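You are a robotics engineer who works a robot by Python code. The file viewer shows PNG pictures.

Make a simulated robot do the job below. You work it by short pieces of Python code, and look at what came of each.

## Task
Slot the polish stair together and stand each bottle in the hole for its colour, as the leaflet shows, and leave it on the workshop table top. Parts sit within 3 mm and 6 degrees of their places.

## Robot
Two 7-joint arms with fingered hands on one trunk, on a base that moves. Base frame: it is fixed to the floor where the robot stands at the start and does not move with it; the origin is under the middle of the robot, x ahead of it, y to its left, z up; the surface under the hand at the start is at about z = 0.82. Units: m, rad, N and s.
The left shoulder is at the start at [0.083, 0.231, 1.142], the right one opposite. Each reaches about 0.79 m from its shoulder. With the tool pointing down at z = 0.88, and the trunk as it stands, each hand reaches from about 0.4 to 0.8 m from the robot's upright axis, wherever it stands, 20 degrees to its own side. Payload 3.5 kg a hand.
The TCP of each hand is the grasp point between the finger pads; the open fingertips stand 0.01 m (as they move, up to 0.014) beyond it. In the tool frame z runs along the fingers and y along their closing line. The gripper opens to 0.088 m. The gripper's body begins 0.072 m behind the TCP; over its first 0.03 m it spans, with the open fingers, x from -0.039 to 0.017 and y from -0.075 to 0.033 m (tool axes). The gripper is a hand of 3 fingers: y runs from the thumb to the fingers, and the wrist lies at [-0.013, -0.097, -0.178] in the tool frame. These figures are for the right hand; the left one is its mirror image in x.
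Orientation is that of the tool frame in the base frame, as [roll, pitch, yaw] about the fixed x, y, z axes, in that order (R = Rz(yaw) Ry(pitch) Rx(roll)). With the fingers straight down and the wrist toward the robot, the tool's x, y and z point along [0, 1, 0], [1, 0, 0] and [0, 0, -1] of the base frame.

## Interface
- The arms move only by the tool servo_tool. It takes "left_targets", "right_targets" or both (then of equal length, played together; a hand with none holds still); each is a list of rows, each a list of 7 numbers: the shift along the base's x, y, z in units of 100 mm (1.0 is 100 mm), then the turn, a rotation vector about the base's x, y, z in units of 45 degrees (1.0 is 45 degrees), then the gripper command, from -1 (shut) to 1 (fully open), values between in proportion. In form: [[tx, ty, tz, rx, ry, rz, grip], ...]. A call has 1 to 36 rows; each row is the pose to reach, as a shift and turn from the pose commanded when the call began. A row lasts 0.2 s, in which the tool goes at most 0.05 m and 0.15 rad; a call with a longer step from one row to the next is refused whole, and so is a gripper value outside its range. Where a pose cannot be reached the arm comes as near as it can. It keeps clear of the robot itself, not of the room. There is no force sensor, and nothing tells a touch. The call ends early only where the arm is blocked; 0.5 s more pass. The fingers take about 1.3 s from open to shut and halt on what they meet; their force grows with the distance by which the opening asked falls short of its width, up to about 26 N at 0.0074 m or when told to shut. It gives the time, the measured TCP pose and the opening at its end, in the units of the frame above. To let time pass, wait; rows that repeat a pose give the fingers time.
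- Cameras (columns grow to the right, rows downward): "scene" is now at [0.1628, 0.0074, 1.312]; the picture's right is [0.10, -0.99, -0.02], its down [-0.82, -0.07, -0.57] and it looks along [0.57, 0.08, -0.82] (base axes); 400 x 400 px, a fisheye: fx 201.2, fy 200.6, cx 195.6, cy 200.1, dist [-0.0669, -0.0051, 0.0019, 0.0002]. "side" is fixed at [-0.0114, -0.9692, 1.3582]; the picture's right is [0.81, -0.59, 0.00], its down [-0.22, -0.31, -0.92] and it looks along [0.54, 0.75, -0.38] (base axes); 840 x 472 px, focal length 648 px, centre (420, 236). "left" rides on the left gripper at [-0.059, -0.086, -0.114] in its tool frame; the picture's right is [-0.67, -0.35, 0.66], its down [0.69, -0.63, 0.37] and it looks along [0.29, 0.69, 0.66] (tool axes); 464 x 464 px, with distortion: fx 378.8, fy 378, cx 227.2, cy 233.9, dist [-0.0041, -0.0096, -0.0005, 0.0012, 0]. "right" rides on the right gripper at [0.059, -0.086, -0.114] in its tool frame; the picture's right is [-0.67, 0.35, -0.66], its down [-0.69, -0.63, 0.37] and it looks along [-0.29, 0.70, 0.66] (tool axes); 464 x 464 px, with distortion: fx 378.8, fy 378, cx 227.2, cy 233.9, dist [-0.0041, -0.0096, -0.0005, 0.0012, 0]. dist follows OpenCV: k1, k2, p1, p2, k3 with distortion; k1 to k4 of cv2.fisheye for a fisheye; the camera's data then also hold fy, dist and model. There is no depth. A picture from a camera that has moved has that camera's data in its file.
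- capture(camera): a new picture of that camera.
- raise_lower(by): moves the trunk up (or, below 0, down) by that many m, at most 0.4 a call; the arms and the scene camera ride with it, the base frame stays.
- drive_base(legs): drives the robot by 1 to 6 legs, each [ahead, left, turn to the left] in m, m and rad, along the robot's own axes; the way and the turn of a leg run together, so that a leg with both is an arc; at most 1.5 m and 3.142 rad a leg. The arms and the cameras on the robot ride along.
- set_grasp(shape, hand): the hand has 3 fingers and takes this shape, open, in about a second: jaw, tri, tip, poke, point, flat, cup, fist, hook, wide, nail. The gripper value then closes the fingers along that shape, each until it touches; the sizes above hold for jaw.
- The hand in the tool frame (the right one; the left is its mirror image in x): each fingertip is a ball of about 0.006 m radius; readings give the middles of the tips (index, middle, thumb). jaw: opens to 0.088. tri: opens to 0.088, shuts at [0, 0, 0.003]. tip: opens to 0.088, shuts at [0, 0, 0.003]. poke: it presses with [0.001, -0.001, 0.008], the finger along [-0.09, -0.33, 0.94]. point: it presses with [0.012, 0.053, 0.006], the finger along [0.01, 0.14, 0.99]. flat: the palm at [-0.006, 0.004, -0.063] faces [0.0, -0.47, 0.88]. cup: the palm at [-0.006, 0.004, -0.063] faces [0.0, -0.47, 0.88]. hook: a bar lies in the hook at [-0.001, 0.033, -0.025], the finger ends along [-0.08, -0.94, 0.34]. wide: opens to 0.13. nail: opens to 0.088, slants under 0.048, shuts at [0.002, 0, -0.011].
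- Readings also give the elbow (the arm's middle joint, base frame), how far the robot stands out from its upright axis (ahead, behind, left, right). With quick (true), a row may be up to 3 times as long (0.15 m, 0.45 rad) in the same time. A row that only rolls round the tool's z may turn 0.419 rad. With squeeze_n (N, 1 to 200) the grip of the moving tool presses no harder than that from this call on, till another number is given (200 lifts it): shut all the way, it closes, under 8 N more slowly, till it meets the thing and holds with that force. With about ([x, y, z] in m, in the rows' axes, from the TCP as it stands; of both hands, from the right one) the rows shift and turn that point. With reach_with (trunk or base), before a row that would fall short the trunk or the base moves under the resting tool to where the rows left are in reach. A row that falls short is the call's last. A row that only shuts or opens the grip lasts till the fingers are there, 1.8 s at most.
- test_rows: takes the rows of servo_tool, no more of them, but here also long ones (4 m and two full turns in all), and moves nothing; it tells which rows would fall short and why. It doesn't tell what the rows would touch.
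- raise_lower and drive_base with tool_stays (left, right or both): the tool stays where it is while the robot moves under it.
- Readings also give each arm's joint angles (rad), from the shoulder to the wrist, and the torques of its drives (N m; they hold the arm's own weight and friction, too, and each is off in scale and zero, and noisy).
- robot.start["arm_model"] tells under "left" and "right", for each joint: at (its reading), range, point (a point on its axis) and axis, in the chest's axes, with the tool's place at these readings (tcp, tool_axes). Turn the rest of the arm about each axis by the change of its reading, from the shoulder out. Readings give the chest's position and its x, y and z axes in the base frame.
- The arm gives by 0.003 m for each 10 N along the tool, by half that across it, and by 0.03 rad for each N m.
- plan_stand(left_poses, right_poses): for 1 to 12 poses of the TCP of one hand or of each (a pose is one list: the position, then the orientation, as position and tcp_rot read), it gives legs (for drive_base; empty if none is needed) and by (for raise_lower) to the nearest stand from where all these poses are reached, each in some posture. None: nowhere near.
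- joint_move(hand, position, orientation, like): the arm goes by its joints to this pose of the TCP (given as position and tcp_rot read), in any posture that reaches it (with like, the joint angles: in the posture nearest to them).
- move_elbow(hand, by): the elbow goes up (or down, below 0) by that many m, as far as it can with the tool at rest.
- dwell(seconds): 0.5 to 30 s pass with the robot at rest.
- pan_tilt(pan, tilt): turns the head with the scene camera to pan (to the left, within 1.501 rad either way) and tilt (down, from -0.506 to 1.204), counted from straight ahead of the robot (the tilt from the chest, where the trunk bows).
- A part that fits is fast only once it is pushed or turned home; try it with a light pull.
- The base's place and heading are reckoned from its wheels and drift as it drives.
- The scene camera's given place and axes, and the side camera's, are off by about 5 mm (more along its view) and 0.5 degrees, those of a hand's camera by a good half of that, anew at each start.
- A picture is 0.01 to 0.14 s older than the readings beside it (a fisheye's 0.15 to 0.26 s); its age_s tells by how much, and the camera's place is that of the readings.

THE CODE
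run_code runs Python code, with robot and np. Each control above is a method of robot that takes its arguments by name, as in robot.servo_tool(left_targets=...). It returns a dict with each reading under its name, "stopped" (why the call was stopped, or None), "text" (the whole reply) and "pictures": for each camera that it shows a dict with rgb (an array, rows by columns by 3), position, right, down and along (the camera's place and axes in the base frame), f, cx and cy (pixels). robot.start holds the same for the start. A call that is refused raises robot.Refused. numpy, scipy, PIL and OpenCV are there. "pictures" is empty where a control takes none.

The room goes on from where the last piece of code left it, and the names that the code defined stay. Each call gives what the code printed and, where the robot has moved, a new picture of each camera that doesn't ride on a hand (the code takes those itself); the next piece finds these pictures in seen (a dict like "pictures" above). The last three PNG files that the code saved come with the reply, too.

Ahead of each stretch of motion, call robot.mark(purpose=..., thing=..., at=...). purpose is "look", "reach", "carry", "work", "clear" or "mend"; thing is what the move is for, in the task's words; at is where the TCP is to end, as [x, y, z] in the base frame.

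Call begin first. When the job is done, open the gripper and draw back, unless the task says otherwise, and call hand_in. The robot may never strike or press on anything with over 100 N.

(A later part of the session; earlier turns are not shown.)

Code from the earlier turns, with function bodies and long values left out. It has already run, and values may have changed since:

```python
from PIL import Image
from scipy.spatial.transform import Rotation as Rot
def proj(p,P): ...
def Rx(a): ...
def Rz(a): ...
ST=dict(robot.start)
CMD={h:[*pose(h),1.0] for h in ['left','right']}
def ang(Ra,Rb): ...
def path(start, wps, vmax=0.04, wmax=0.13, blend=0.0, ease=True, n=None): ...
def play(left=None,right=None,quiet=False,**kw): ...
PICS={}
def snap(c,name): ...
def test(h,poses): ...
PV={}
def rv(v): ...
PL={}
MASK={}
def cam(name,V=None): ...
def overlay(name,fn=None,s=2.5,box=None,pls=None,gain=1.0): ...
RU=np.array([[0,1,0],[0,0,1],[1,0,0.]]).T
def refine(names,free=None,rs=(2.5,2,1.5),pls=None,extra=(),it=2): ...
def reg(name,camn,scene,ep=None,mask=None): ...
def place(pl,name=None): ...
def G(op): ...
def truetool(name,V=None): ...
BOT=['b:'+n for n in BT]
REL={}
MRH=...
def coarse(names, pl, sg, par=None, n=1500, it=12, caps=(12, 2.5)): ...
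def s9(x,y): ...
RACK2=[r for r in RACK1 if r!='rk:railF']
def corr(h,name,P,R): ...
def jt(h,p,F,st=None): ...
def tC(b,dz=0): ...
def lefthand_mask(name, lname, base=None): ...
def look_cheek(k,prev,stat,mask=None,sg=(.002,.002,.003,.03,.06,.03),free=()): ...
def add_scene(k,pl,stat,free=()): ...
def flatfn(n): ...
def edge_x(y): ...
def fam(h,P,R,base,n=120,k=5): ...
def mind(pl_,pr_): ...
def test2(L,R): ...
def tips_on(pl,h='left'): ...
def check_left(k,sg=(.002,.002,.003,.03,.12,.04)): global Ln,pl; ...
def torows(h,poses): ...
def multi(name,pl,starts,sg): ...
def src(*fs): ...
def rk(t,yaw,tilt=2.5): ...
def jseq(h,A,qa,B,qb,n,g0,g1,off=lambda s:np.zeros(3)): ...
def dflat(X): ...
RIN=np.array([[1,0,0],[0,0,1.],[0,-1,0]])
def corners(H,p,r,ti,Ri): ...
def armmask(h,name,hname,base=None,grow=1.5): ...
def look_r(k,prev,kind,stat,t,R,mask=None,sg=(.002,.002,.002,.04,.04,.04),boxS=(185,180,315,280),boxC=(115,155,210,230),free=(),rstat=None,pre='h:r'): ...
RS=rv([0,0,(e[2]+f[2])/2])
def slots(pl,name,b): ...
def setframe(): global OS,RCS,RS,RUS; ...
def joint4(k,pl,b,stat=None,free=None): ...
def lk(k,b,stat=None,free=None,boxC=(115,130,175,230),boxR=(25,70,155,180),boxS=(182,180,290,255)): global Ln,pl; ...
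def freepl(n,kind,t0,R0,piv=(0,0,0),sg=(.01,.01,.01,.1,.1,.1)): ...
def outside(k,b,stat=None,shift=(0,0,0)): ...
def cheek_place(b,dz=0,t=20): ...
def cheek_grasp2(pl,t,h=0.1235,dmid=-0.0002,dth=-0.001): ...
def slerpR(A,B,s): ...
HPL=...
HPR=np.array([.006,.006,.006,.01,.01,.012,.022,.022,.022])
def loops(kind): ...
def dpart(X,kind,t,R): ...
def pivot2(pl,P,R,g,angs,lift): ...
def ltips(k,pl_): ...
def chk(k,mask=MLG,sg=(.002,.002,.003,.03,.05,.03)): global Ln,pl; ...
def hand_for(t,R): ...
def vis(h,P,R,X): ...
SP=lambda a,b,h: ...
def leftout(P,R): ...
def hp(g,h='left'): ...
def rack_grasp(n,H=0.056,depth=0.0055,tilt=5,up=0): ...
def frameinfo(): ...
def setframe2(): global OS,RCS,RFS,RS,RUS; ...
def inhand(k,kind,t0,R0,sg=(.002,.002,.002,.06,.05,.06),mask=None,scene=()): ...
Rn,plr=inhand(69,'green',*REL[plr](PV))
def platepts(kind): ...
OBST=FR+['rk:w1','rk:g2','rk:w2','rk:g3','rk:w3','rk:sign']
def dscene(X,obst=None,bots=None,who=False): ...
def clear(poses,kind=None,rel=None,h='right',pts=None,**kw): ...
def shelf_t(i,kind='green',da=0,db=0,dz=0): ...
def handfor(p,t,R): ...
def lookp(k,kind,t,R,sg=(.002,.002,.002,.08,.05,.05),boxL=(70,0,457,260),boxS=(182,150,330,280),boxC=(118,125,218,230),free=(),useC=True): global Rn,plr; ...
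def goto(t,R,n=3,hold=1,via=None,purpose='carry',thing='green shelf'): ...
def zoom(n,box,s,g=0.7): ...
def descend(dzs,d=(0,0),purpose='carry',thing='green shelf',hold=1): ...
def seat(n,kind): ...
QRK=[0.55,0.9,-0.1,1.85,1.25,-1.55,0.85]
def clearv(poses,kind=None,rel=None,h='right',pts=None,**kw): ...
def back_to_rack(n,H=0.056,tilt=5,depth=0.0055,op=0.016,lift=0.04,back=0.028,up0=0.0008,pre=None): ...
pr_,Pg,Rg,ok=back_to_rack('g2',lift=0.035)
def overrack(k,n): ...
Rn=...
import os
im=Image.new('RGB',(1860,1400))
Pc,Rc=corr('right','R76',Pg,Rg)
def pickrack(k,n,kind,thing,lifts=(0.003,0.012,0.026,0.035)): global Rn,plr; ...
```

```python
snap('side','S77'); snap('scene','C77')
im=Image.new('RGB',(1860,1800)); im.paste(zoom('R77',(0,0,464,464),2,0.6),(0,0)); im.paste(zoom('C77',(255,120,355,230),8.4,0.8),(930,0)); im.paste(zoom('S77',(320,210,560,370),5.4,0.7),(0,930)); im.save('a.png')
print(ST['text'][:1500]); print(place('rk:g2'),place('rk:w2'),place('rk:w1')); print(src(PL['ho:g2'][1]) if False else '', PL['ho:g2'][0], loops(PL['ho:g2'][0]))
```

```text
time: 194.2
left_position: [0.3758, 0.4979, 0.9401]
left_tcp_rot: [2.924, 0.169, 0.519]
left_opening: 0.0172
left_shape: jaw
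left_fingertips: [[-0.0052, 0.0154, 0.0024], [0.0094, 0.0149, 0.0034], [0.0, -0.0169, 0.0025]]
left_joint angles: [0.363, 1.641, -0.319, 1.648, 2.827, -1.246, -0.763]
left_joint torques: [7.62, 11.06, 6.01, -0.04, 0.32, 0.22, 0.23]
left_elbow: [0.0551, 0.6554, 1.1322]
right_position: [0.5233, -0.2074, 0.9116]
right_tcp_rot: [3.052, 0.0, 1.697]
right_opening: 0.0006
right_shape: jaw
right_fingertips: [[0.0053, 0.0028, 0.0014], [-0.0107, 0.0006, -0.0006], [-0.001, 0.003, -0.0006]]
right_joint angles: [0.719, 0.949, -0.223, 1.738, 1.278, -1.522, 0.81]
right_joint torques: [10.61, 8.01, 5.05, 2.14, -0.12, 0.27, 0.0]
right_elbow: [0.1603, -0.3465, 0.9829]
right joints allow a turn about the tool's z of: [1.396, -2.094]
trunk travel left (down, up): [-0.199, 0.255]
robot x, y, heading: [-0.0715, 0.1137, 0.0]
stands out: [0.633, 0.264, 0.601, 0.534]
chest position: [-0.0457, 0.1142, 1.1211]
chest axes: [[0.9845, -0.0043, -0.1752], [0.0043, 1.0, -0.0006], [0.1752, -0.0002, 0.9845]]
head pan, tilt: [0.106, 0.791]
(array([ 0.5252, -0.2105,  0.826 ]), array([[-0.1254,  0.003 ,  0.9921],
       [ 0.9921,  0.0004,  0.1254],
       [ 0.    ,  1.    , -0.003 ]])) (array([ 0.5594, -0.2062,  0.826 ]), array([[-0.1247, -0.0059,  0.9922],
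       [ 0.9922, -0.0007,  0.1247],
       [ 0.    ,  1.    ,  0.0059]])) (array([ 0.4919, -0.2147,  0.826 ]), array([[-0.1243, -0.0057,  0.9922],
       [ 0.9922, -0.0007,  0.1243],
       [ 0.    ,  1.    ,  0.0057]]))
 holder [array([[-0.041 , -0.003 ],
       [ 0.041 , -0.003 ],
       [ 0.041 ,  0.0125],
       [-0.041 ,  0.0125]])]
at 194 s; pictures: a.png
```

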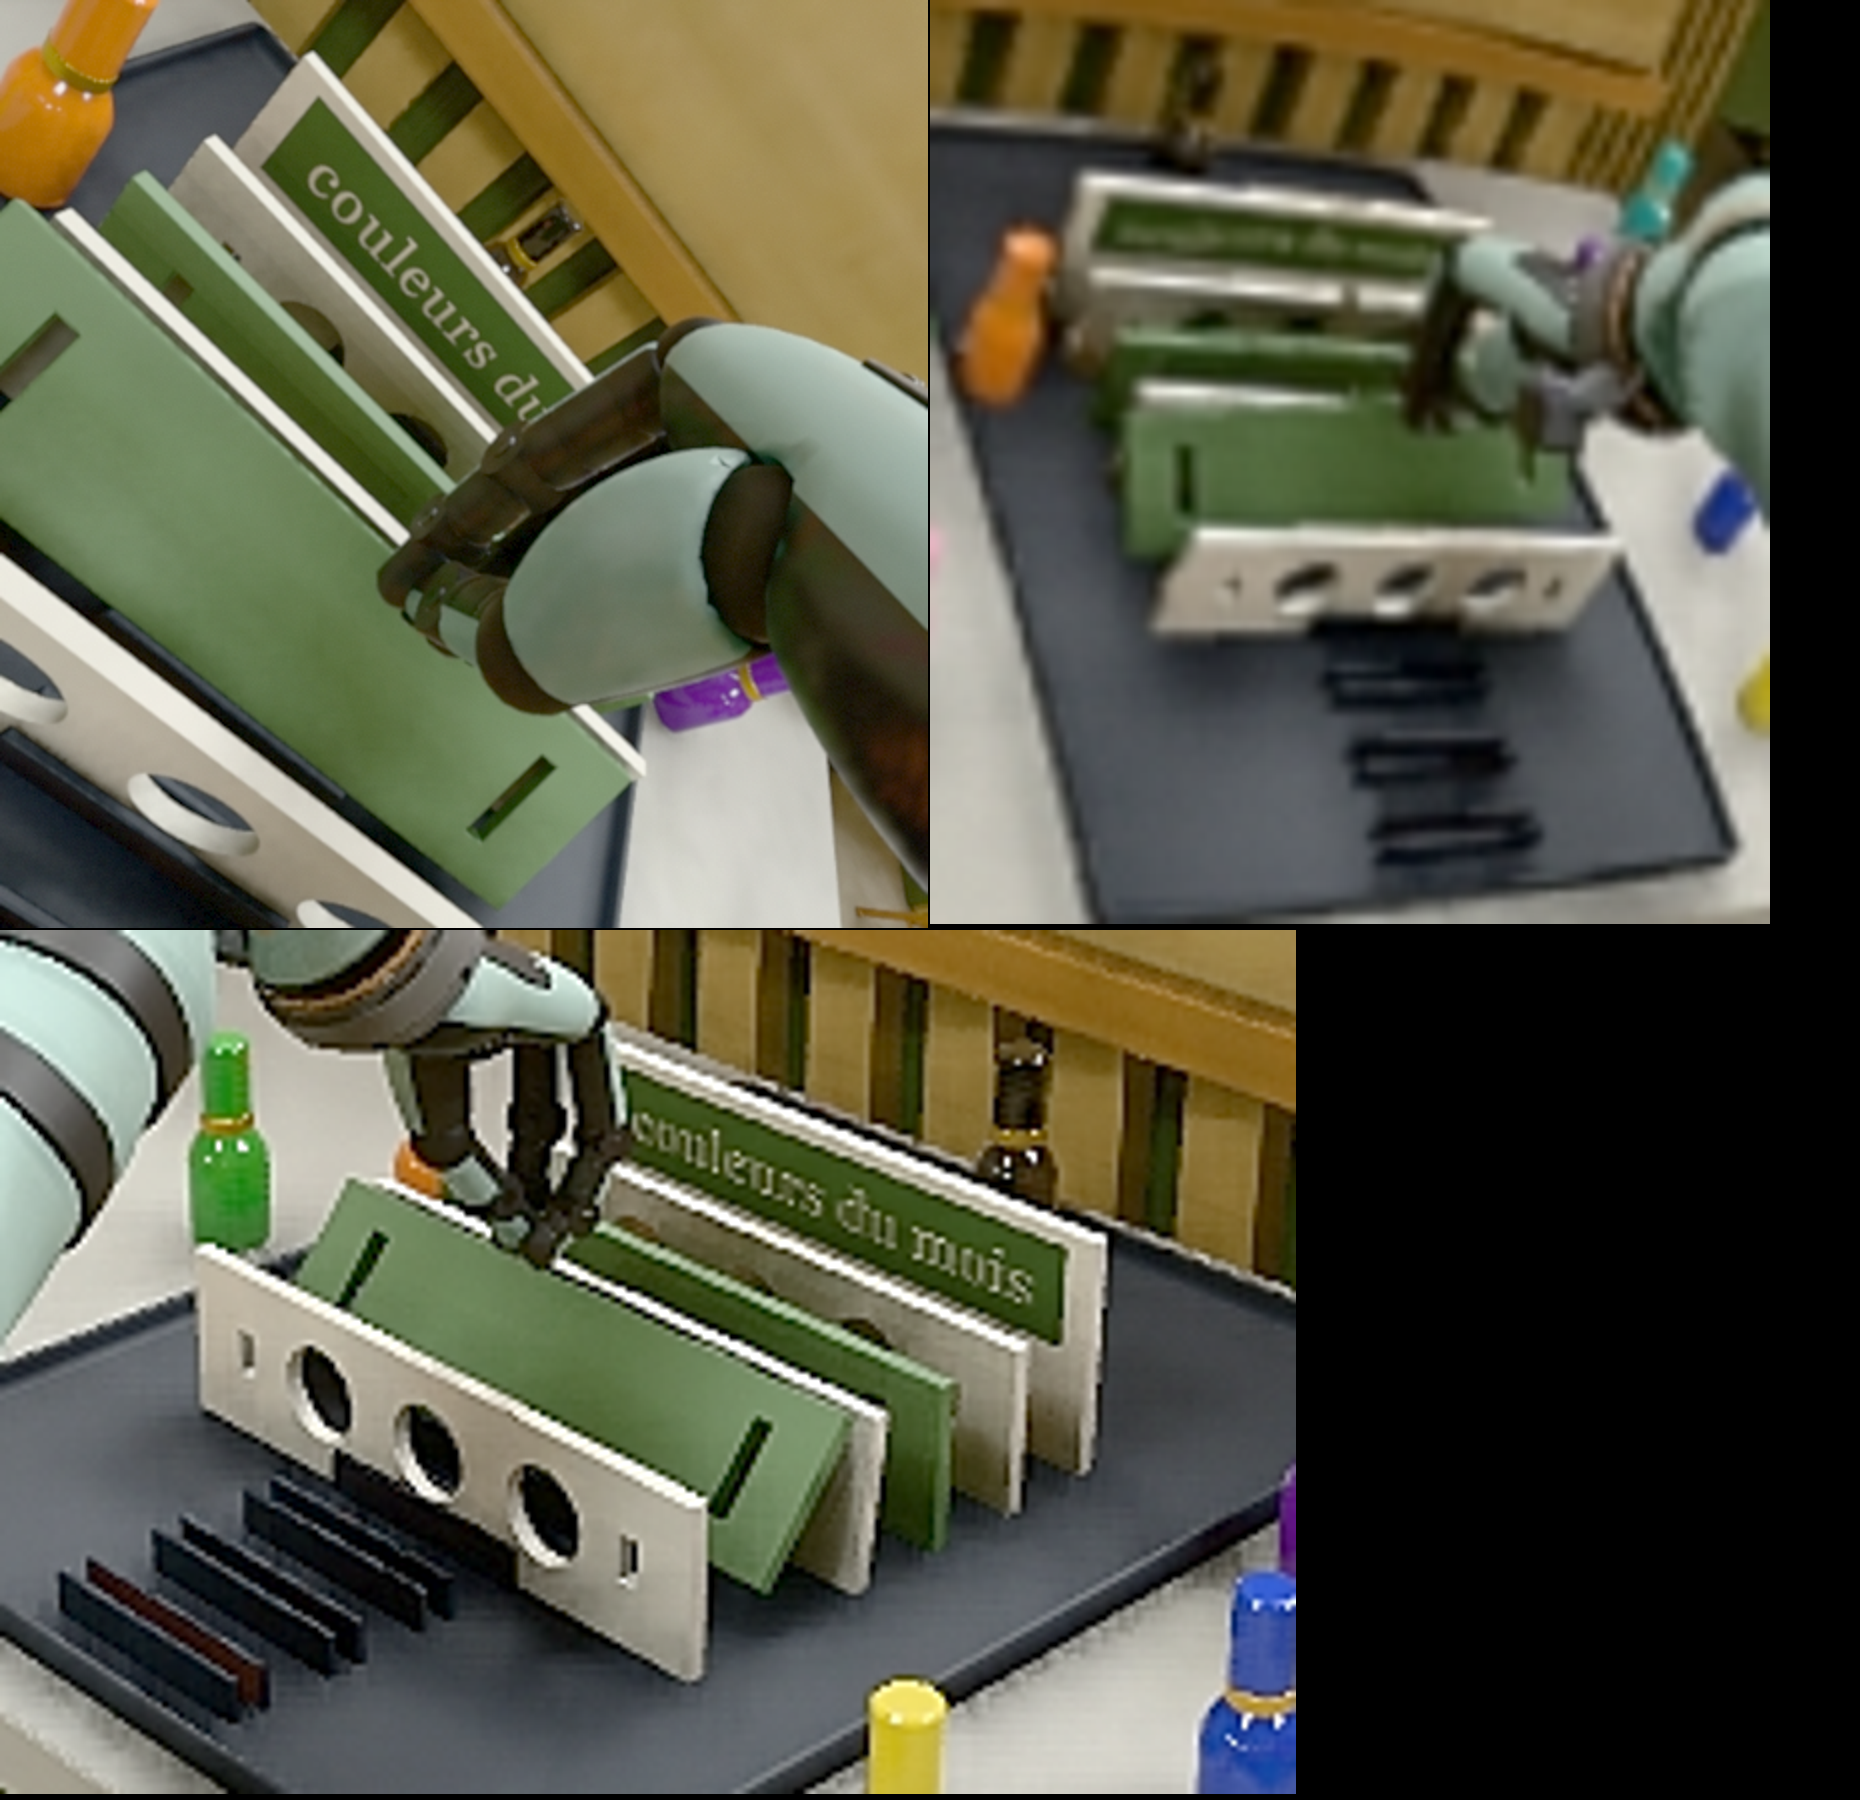

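```python
for n in PICS:
    p=PICS[n]
    if p.get('cam')=='right' and n[1:].isdigit() and int(n[1:])>=40:
        s=p['st']; print(n,s['time'],s['right_opening'],s['right_fingertips'], ('h:r'+n[1:]) in REL and (REL['h:r'+n[1:]](PV)[0]*1e3).round(1))
t,R=place('rk:g2')
freepl('t:g2','green',t+[-0.003,0,0.012],R@Rx(33) if (R@Rx(33))[0,1]>0 else R@Rx(-33),(0,0.028,0),sg=(.01,.01,.01,.2,.2,.2))
sc=['t:g2']+[o for o in RACK2 if o[:2]=='ho' or o in OBST]+BOT
reg('R77','right',sc,None,MRH)
refine(['R77'],free=lambda m:m=='pic:R77',rs=(3,2,1.5),pls=sc[1:])
print(coarse('R77','t:g2',(.004,.004,.004,.04,.1,.04)))
refine(['R77'],free=lambda m:m in('t:g2',),rs=(3,2,1.5))
reg('S77','side',sc); MASK['S77']=armmask('right','S77','R77')
refine(['R77','S77'],free=lambda m:m in('t:g2','pic:R77','rk:w2'),rs=(3,2,1.5))
print(place('t:g2'),PV['rk:w2'])
im=Image.new('RGB',(1860,930)); im.paste(overlay('R77',s=2),(0,0)); im.paste(overlay('S77',s=5,box=(345,220,530,370)),(930,0)); im.save('a.png')
```

```text
R40 104.5 0.0083 [[0.0051, 0.0084, 0.0013], [-0.0084, 0.0091, 0.0014], [0.0, -0.0047, -0.0004]] False
R41 110.2 0.0066 [[0.0051, 0.0084, 0.0013], [-0.0083, 0.0078, 0.0032], [0.0013, -0.0062, 0.0006]] False
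R42 111.5 0.0066 [[0.0051, 0.0084, 0.0013], [-0.0083, 0.0078, 0.0032], [0.0013, -0.0062, 0.0006]] [-1.9 -1.8 44. ]
R43 112.6 0.0066 [[0.0051, 0.0084, 0.0013], [-0.0083, 0.0078, 0.0032], [0.0013, -0.0062, 0.0006]] [-1.6 -1.7 44. ]
R45 118.8 0.0176 [[0.0049, 0.0144, 0.0029], [-0.0091, 0.0148, 0.0032], [0.0, -0.0162, 0.0031]] False
R46 119.7 0.0176 [[0.0049, 0.0144, 0.0029], [-0.0091, 0.0148, 0.0032], [0.0, -0.0162, 0.0031]] False
R47 121.4 0.0176 [[0.0049, 0.0144, 0.0029], [-0.0091, 0.0148, 0.0032], [0.0, -0.0162, 0.0031]] False
R48 122.3 0.0176 [[0.0049, 0.0144, 0.0029], [-0.0091, 0.0148, 0.0032], [0.0, -0.0162, 0.0031]] False
R49 124.8 0.0176 [[0.0049, 0.0144, 0.0029], [-0.0091, 0.0148, 0.0032], [0.0, -0.0162, 0.0031]] False
R50 125.9 0.0176 [[0.0049, 0.0144, 0.0029], [-0.0091, 0.0148, 0.0032], [0.0, -0.0162, 0.0031]] False
R51 125.9 0.0176 [[0.0049, 0.0144, 0.0029], [-0.0091, 0.0148, 0.0032], [0.0, -0.0162, 0.0031]] False
R52 126.4 0.0176 [[0.0049, 0.0144, 0.0029], [-0.0091, 0.0148, 0.0032], [0.0, -0.0162, 0.0031]] False
R53 128.1 0.0176 [[0.0049, 0.0144, 0.0029], [-0.0091, 0.0148, 0.0032], [0.0, -0.0162, 0.0031]] False
R54 130.4 0.0176 [[0.0049, 0.0144, 0.0029], [-0.0091, 0.0148, 0.0032], [0.0, -0.0162, 0.0031]] False
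R55 132.1 0.0176 [[0.0049, 0.0144, 0.0029], [-0.0091, 0.0148, 0.0032], [0.0, -0.0162, 0.0031]] False
R56 132.8 0.0176 [[0.0049, 0.0144, 0.0029], [-0.0091, 0.0148, 0.0032], [0.0, -0.0162, 0.0031]] False
R57 137.2 0.0176 [[0.0049, 0.0144, 0.0029], [-0.0091, 0.0148, 0.0032], [0.0, -0.0162, 0.0031]] False
R58 137.2 0.0176 [[0.0049, 0.0144, 0.0029], [-0.0091, 0.0148, 0.0032], [0.0, -0.0162, 0.0031]] False
R63 153.6 0.0176 [[0.0049, 0.0144, 0.0029], [-0.0091, 0.0148, 0.0032], [0.0, -0.0162, 0.0031]] False
R64 154.5 0.0176 [[0.0049, 0.0144, 0.0029], [-0.0091, 0.0148, 0.0032], [0.0, -0.0162, 0.0031]] False
R65 156.6 0.0176 [[0.0049, 0.0144, 0.0029], [-0.0091, 0.0148, 0.0032], [0.0, -0.0162, 0.0031]] False
R66 159.5 0.0176 [[0.0049, 0.0144, 0.0029], [-0.0091, 0.0148, 0.0032], [0.0, -0.0162, 0.0031]] False
R67 164.8 0.013 [[0.0053, 0.0116, 0.0026], [-0.0085, 0.013, 0.0035], [0.0, -0.0125, 0.0033]] False
R68 167.0 0.0025 [[0.0047, 0.0076, 0.0039], [-0.0089, 0.0092, 0.0033], [0.0005, -0.008, 0.0032]] [-0.2 -3.6 51.1]
R69 168.7 0.0019 [[0.0037, 0.0072, 0.0029], [-0.0087, 0.0072, 0.0032], [0.0004, -0.0055, 0.0018]] [-1.  -3.9 50.3]
R70 175.5 0.0019 [[0.0051, 0.0074, 0.0029], [-0.0095, 0.0082, 0.0029], [0.0004, -0.0055, 0.0018]] [-0.  -2.8 51.1]
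R71 176.9 0.0014 [[0.0051, 0.0074, 0.0029], [-0.0112, 0.0074, 0.0014], [0.0004, -0.0055, 0.0018]] [-1.2 -1.7 50.6]
R72 177.9 0.0019 [[0.0048, 0.0058, 0.003], [-0.0078, 0.0078, 0.0024], [-0.0003, -0.006, 0.0025]] [ 0.4 -1.  51. ]
R73 179.0 0.002 [[0.0048, 0.0058, 0.003], [-0.0078, 0.0078, 0.0024], [-0.0003, -0.006, 0.0025]] [ 0.4 -0.8 50.9]
R74 180.9 0.002 [[0.0048, 0.0058, 0.003], [-0.0078, 0.0078, 0.0024], [-0.0003, -0.006, 0.0025]] [-0.5 -0.7 50.8]
R75 183.0 0.0019 [[0.0048, 0.0058, 0.003], [-0.0078, 0.0078, 0.0024], [0.0008, -0.0056, 0.0024]] [-0.5 -1.5 51.5]
R76 190.6 0.0142 [[0.0046, 0.0117, 0.0031], [-0.0095, 0.013, 0.0028], [0.0006, -0.014, 0.0033]] False
R77 194.2 0.0006 [[0.0053, 0.0028, 0.0014], [-0.0107, 0.0006, -0.0006], [-0.001, 0.003, -0.0006]] [ -1.5 -18.7  46. ]
R77 n 874 med px 0.18 in1 0.95 pic mm [-0.85  0.46 -0.69] deg [-0.03 -0.    0.05]
0.17585807489867925
R77 n 1122 med px 0.19 in1 0.95 pic mm [-0.85  0.46 -0.69] deg [-0.03 -0.    0.05]
R77 n 1120 med px 0.20 in1 0.97 pic mm [-0.83  0.39 -0.73] deg [-0.02 -0.    0.06]
S77 n 434 med px 0.13 in1 0.94 pic mm [0. 0. 0.] deg [0. 0. 0.]
(array([ 0.5231, -0.2042,  0.8383]), array([[-0.1259,  0.6349,  0.7622],
       [ 0.992 ,  0.0785,  0.0985],
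       [ 0.0027,  0.7686, -0.6398]])) [-0.0003 -0.0005  0.0012  0.0047]
at 194 s; pictures: a.png
```

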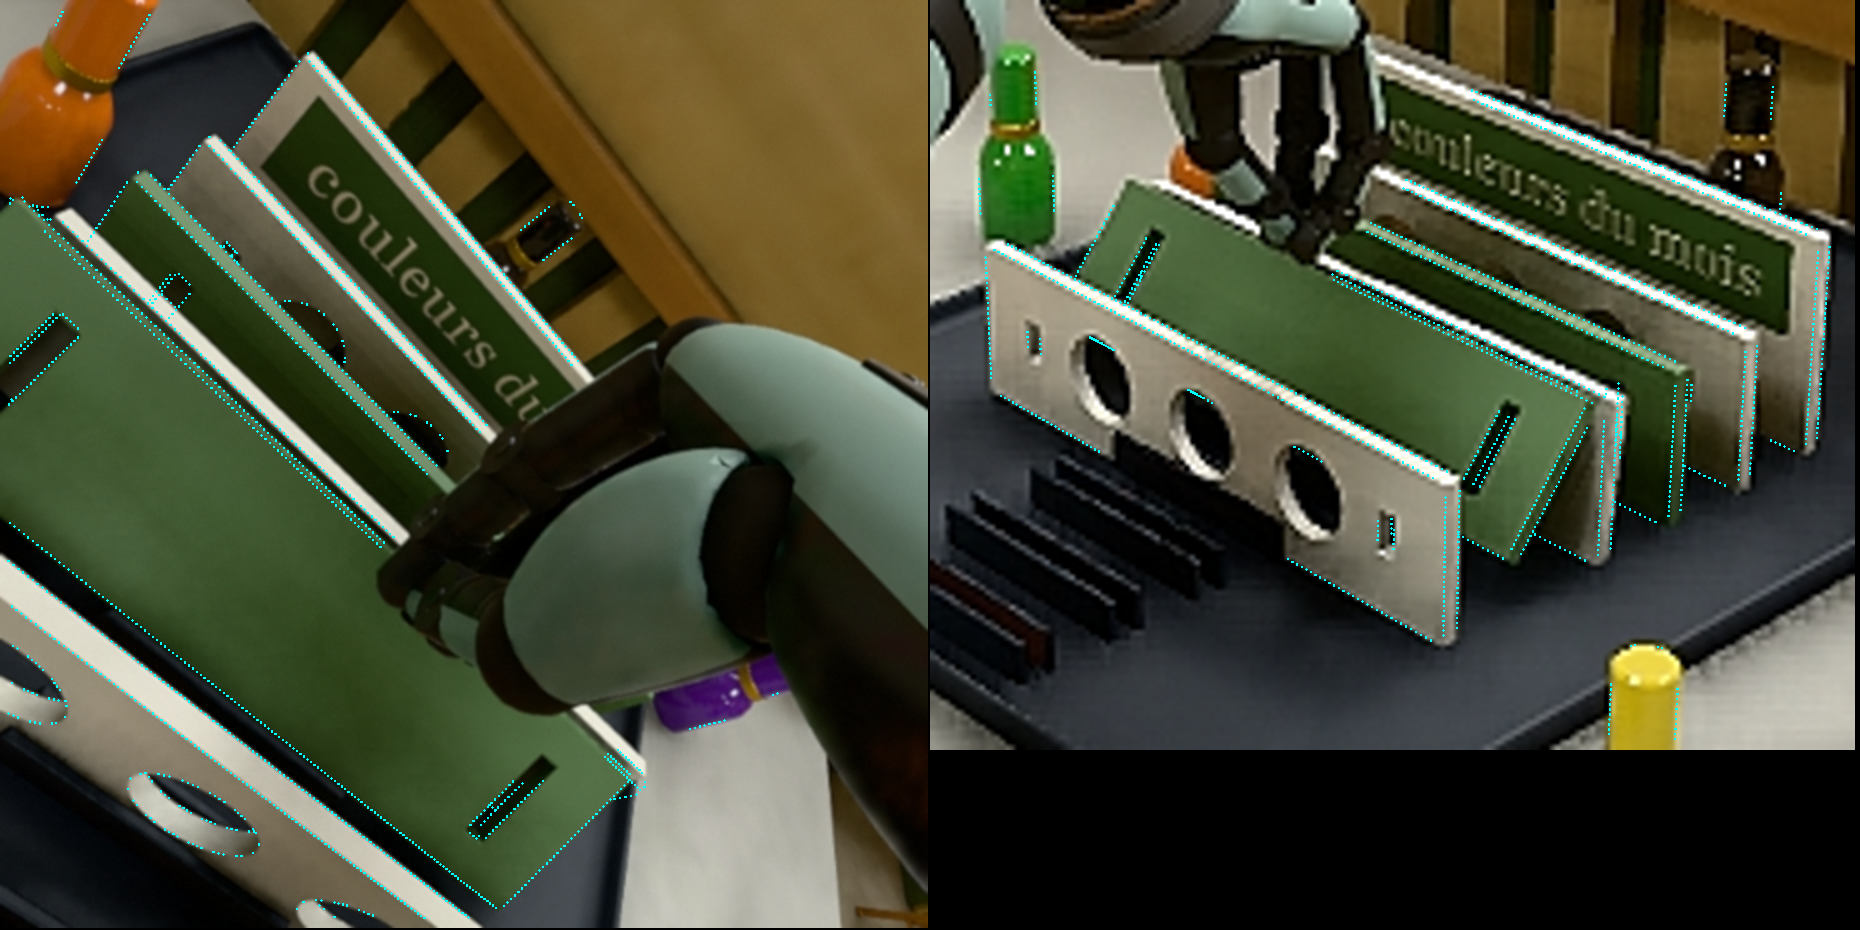

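```python
im=Image.new('RGB',(1860,1800)); im.paste(zoom('R77',(220,350,336,464),8,0.6),(0,0)); im.paste(zoom('R77',(0,85,116,200),8,0.6),(930,0)); im.paste(zoom('S77',(435,280,497,340),14,0.7),(0,930)); im.paste(zoom('S77',(365,245,427,305),14,0.7),(930,930)); im.save('a.png')
print(loops('green'))
```

```text
[array([[-0.11 ,  0.   ],
       [ 0.11 ,  0.   ],
       [ 0.11 ,  0.056],
       [-0.11 ,  0.056]]), array([[0.0816, 0.0123],
       [0.0885, 0.0123],
       [0.0885, 0.0436],
       [0.0816, 0.0436]]), array([[-0.0885,  0.0123],
       [-0.0816,  0.0123],
       [-0.0816,  0.0436],
       [-0.0885,  0.0436]])]
at 194 s; pictures: a.png
```

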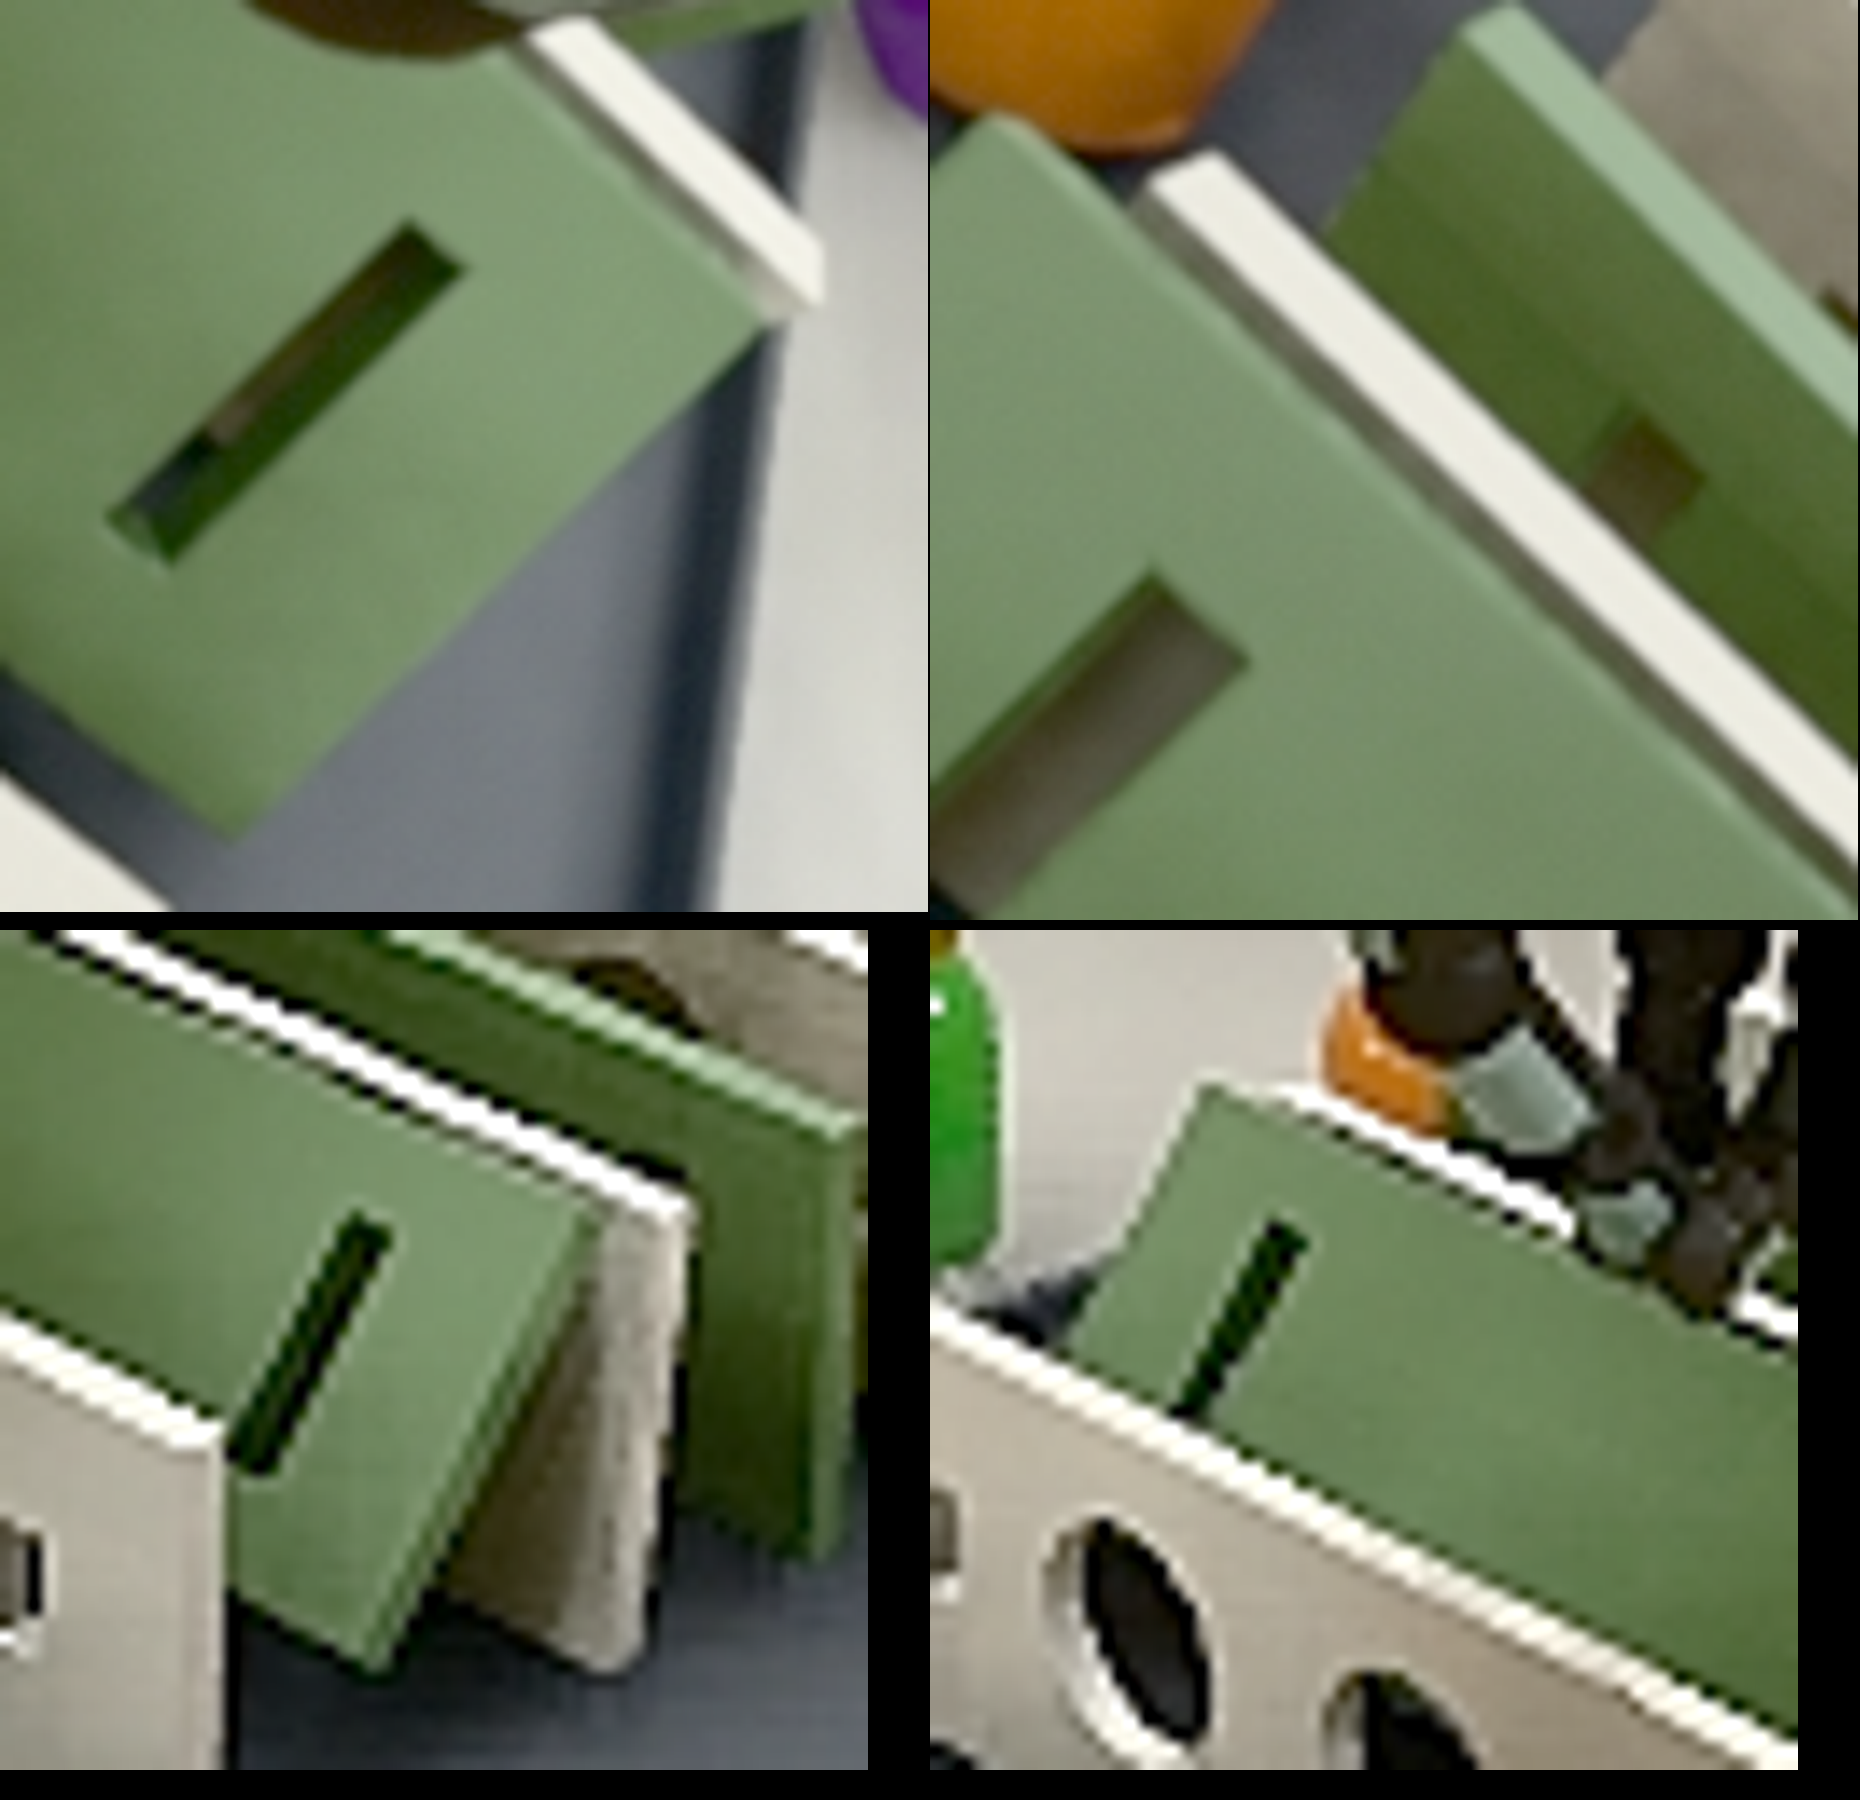

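```python
from scipy.optimize import least_squares
pts=[((220,350),(410,218),(-.0816,.0436)),((220,350),(468,268),(-.0885,.0436)),((220,350),(105,518),(-.0816,.0123)),((220,350),(170,567),(-.0885,.0123)),((220,350),(232,842),(-.11,0)),((220,350),(765,330),(-.11,.056)),((0,85),(222,568),(.0885,.0436)),((0,85),(322,660),(.0816,.0436)),((0,85),(60,115),(.11,.056))]
U=np.array([np.array(o)+np.array(z)/8-0.5 for o,z,_ in pts]); X=np.array([[*l,-0.003] for _,_,l in pts])
ptsS=[((435,280),(372,745),(-.11,0)),((435,280),(582,285),(-.11,.056)),((365,245),(272,155),(.11,.056)),((435,280),(375,293),(-.085,.0436)),((365,245),(358,298),(.085,.0436))]
US=np.array([np.array(o)+np.array(z)/14-0.5 for o,z,_ in ptsS]); XS=np.array([[*l,-0.003] for _,_,l in ptsS])
t0,R0=place('t:g2'); c=cam('R77'); cs=cam('S77')
def res(e):
    R=rv(e[3:])@R0; t=t0+e[:3]
    return np.r_[np.ravel([proj(c,t+R@x)-u for x,u in zip(X,U)]),np.ravel([proj(cs,t+R@x)-u for x,u in zip(XS,US)])]
s=least_squares(res,np.zeros(6)); print(s.fun.round(1)); t1,R1=t0+s.x[:3],rv(s.x[3:])@R0
freepl('t:g2','green',t1,R1,(0,0.028,0),sg=(.002,.002,.002,.05,.05,.05))
tw,Rw=place('rk:w2'); RK=Rw@RU.T  # rack axes
def rkc(t,R):
    for sx in(-.11,.11):
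        print([((t+R@[sx,y,z]-tw)@RK*1e3).round(1).tolist() for y in(0,.056) for z in(-.003,.003)])
rkc(t1,R1); print(np.degrees(np.arccos(R1[2,1])))
refine(['R77','S77'],free=lambda m:m in('t:g2','pic:R77','rk:w2'),rs=(1.5,1.2))
rkc(*place('t:g2')); print(np.degrees(np.arccos(place('t:g2')[1][2,1])), RK)
im=Image.new('RGB',(1860,930)); im.paste(overlay('R77',s=2),(0,0)); im.paste(overlay('S77',s=5,box=(345,220,530,370)),(930,0)); im.save('a.png')
```

```text
[ 0.1 -0.1  0.4  0.5 -0.9  0.1 -1.1  0.5  0.1 -0.4  1.  -1.2  0.1  0.6  0.2  0.5  0.1 -0.4 -1.  -0.6  0.4 -0.5  0.  -0.3 -0.3  0.4 -0.1  0.3]
[[-37.0, -103.3, 12.5], [-32.2, -103.2, 8.8], [-2.7, -103.3, 56.8], [2.1, -103.3, 53.1]]
[[-37.5, 116.7, 13.3], [-32.8, 116.8, 9.6], [-3.2, 116.7, 57.6], [1.5, 116.7, 53.9]]
38.03626801099798
R77 n 1114 med px 0.20 in1 0.91 pic mm [-0.79  0.39 -0.73] deg [-0.02  0.01  0.05]
S77 n 431 med px 0.13 in1 0.97 pic mm [0. 0. 0.] deg [0. 0. 0.]
[[-37.5, -103.1, 13.5], [-32.8, -103.1, 9.7], [-2.5, -103.1, 57.2], [2.2, -103.1, 53.4]]
[[-37.5, 116.9, 13.2], [-32.8, 116.9, 9.5], [-2.5, 116.9, 56.9], [2.2, 116.9, 53.2]]
38.9790778368015 [[ 0.992  -0.1259  0.0047]
 [ 0.1259  0.992   0.0006]
 [-0.0047  0.      1.    ]]
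at 194 s; pictures: a.png
```

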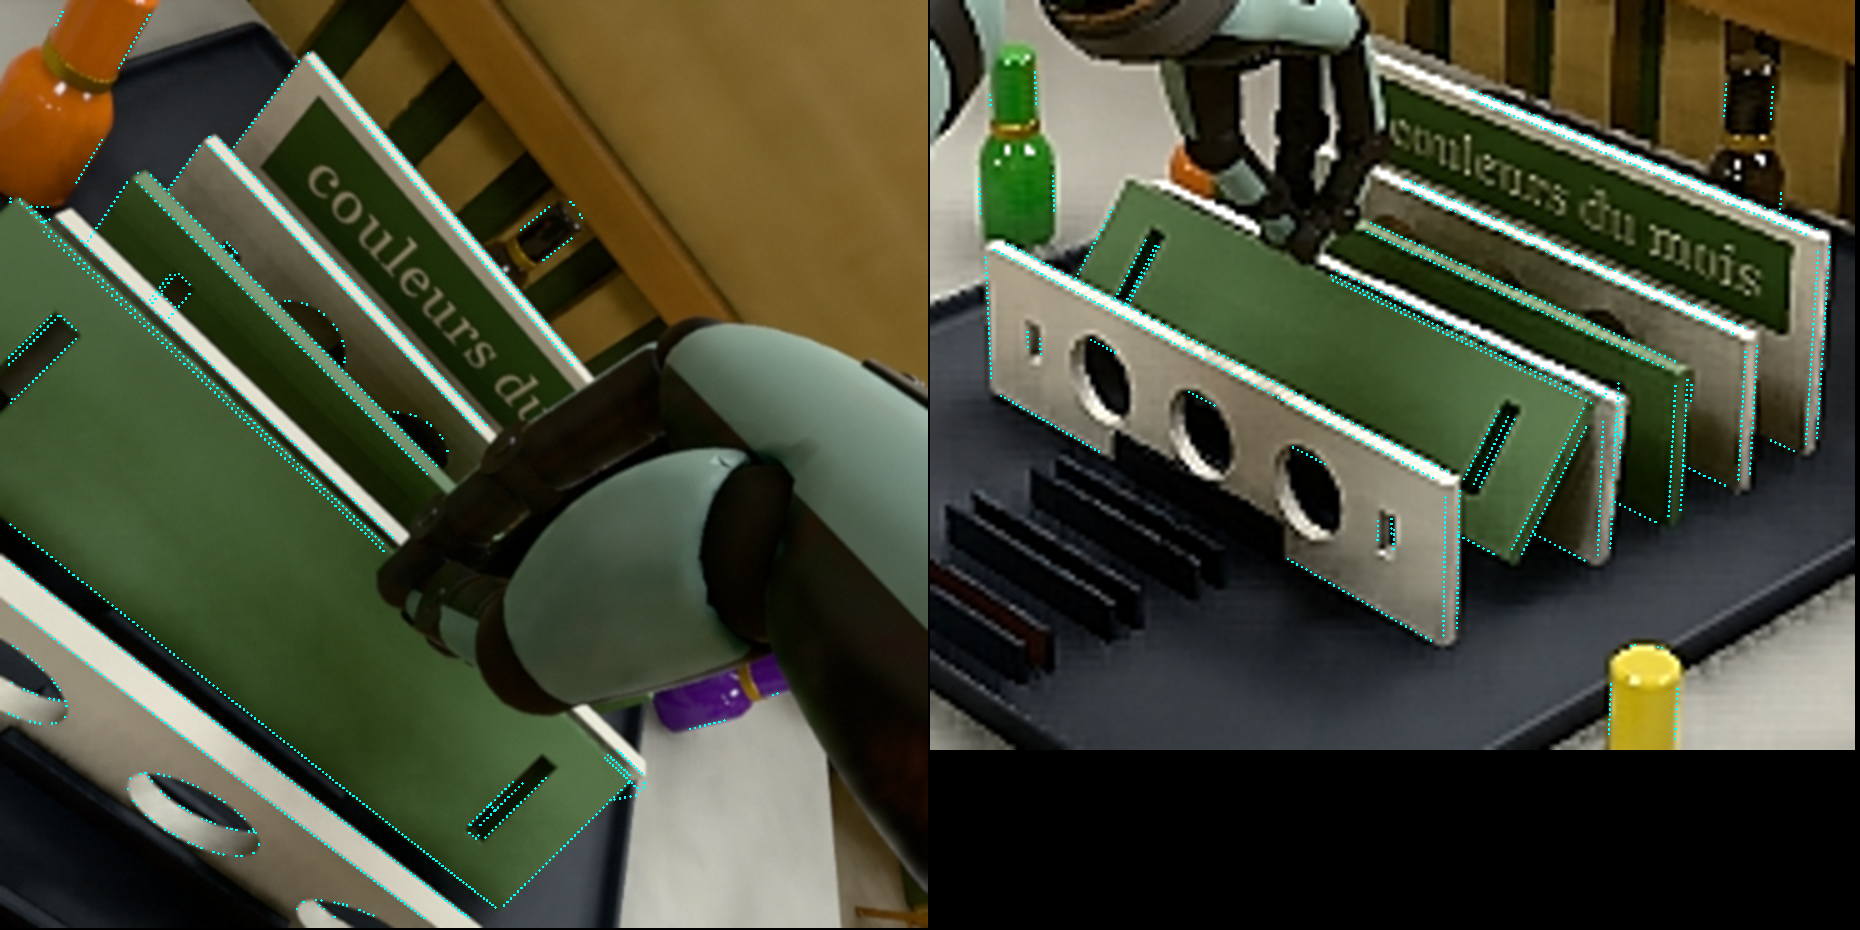

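```python
PLW2=PL['rk:w2']
freepl('t:w2','white',tw,Rw@Rx(6) if (Rw@Rx(6))[0,1]>0 else Rw@Rx(-6),(0,0,0),sg=(.002,.002,.001,.02,.08,.02))
sc=['t:g2','t:w2']+[o for o in RACK2 if (o[:2]=='ho' or o in OBST) and o!='rk:w2']+BOT
reg('R77','right',sc,None,MRH); reg('S77','side',sc); MASK['S77']=armmask('right','S77','R77')
refine(['R77','S77'],free=lambda m:m in('t:g2','pic:R77','t:w2'),rs=(3,2,1.5,1.2))
rkc(*place('t:g2')); print(np.degrees(np.arccos(place('t:g2')[1][2,1]))); rkc(*place('t:w2')); print(np.degrees(np.arccos(place('t:w2')[1][2,1])))
for o in('rk:w1','rk:g3'): print(o); rkc(*place(o))
for o in('ho:g2','ho:w1','ho:w2'): print(o,((place(o)[0]-tw)@RK*1e3).round(1))
im=Image.new('RGB',(1860,930)); im.paste(overlay('R77',s=2),(0,0)); im.paste(overlay('S77',s=5,box=(345,220,530,370)),(930,0)); im.save('a.png')
print(HPL,HPR)
```

```text
R77 n 1284 med px 0.20 in1 0.92 pic mm [-0.81  0.34 -0.74] deg [-0.01  0.    0.07]
S77 n 470 med px 0.13 in1 0.97 pic mm [0. 0. 0.] deg [0. 0. 0.]
[[-37.6, -103.1, 13.6], [-32.9, -103.1, 9.8], [-2.4, -103.1, 57.1], [2.3, -103.1, 53.4]]
[[-37.6, 116.9, 13.6], [-32.9, 116.9, 9.8], [-2.4, 116.9, 57.1], [2.3, 116.9, 53.3]]
39.19294250112288
[[-3.4, -109.5, 0.6], [2.6, -109.5, 0.0], [2.0, -109.4, 56.3], [8.0, -109.4, 55.8]]
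[[-2.7, 110.5, 0.1], [3.3, 110.5, -0.5], [2.7, 110.6, 55.9], [8.7, 110.6, 55.3]]
5.792891150450728
rk:w1
[[-70.8, -109.4, -0.3], [-64.8, -109.4, -0.3], [-71.4, -109.4, 55.6], [-65.4, -109.4, 55.7]]
[[-70.5, 110.6, -0.3], [-64.5, 110.6, -0.3], [-71.1, 110.6, 55.6], [-65.1, 110.6, 55.7]]
rk:g3
[[30.9, -109.5, 0.1], [36.9, -109.5, 0.2], [30.6, -109.5, 56.1], [36.6, -109.5, 56.2]]
[[31.1, 110.5, 0.1], [37.1, 110.5, 0.2], [30.9, 110.5, 56.1], [36.9, 110.5, 56.2]]
ho:g2 [-33.8   0.5  -0.2]
ho:w1 [-67.8   0.6  -0.3]
ho:w2 [0.3 0.5 0. ]
[[-0.005  0.049  0.002]
 [ 0.009  0.05   0.003]
 [ 0.    -0.05   0.001]
 [-0.008  0.055 -0.03 ]
 [ 0.015  0.055 -0.03 ]
 [ 0.    -0.045 -0.035]
 [ 0.     0.03  -0.07 ]
 [ 0.    -0.03  -0.075]
 [-0.063 -0.094 -0.122]] [0.006 0.006 0.006 0.01  0.01  0.012 0.022 0.022 0.022]
at 194 s; pictures: a.png
```

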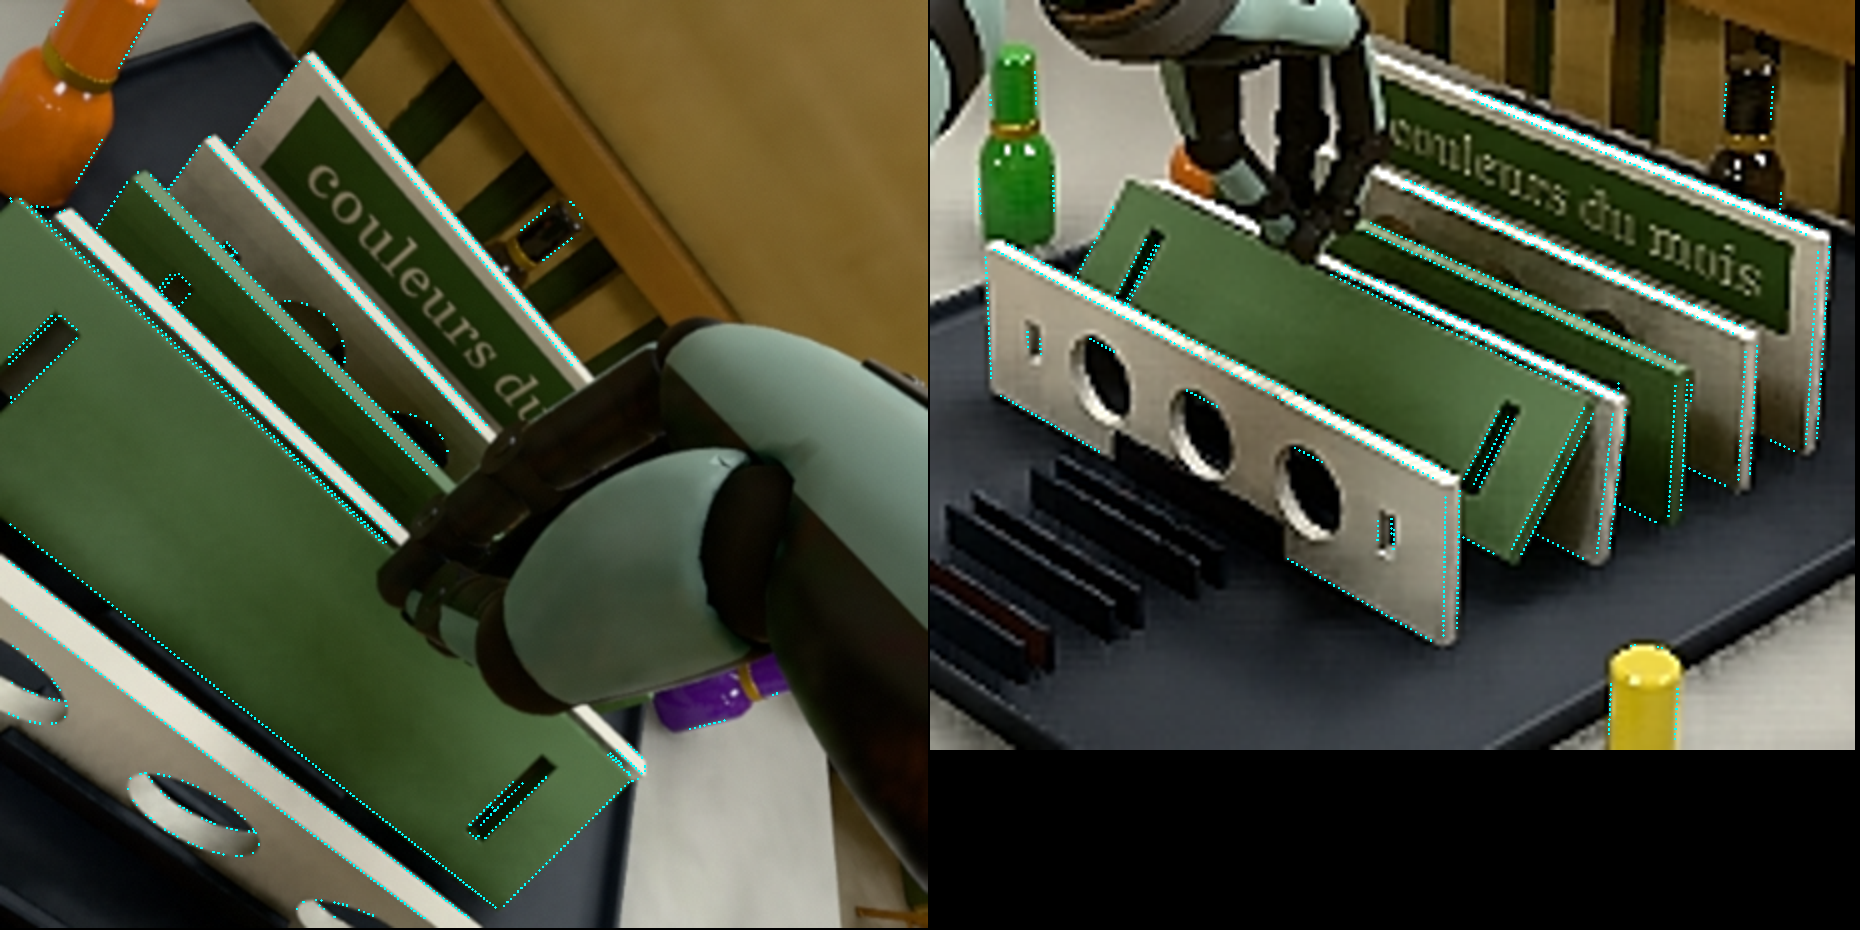

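```python
for n in PICS:
    p=PICS[n]
    if p.get('cam')=='left' and 'st' in p:
        s=p['st']
        if s['left_opening']<0.009: print(n,s['time'],s['left_opening'],s['left_fingertips'])
for n in PICS:
    p=PICS[n]
    if p.get('cam')=='right' and 'st' in p:
        s=p['st']
        if s['right_opening']<0.009: print(n,s['time'],s['right_opening'],s['right_fingertips'])
for k in range(68,76):
    t,R=REL['h:r%d'%k](PV); print(k,(t*1e3).round(1),np.degrees(Rot.from_matrix(R@RIN.T).as_rotvec()).round(1),[((np.array(tp)-t)@R*1e3).round(1).tolist() for tp in PICS['R%d'%k]['st']['right_fingertips']])
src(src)
im=Image.new('RGB',(1860,930)); im.paste(zoom('R68',(140,200,340,400),4.6,0.5),(0,0)); im.paste(zoom('R69',(140,200,340,400),4.6,0.5),(930,0)); im.save('a.png')
```

```text
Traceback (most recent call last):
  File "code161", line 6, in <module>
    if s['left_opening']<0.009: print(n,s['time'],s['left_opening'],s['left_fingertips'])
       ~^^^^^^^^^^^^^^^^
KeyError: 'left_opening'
at 194 s; pictures: none, as the robot has not moved
```

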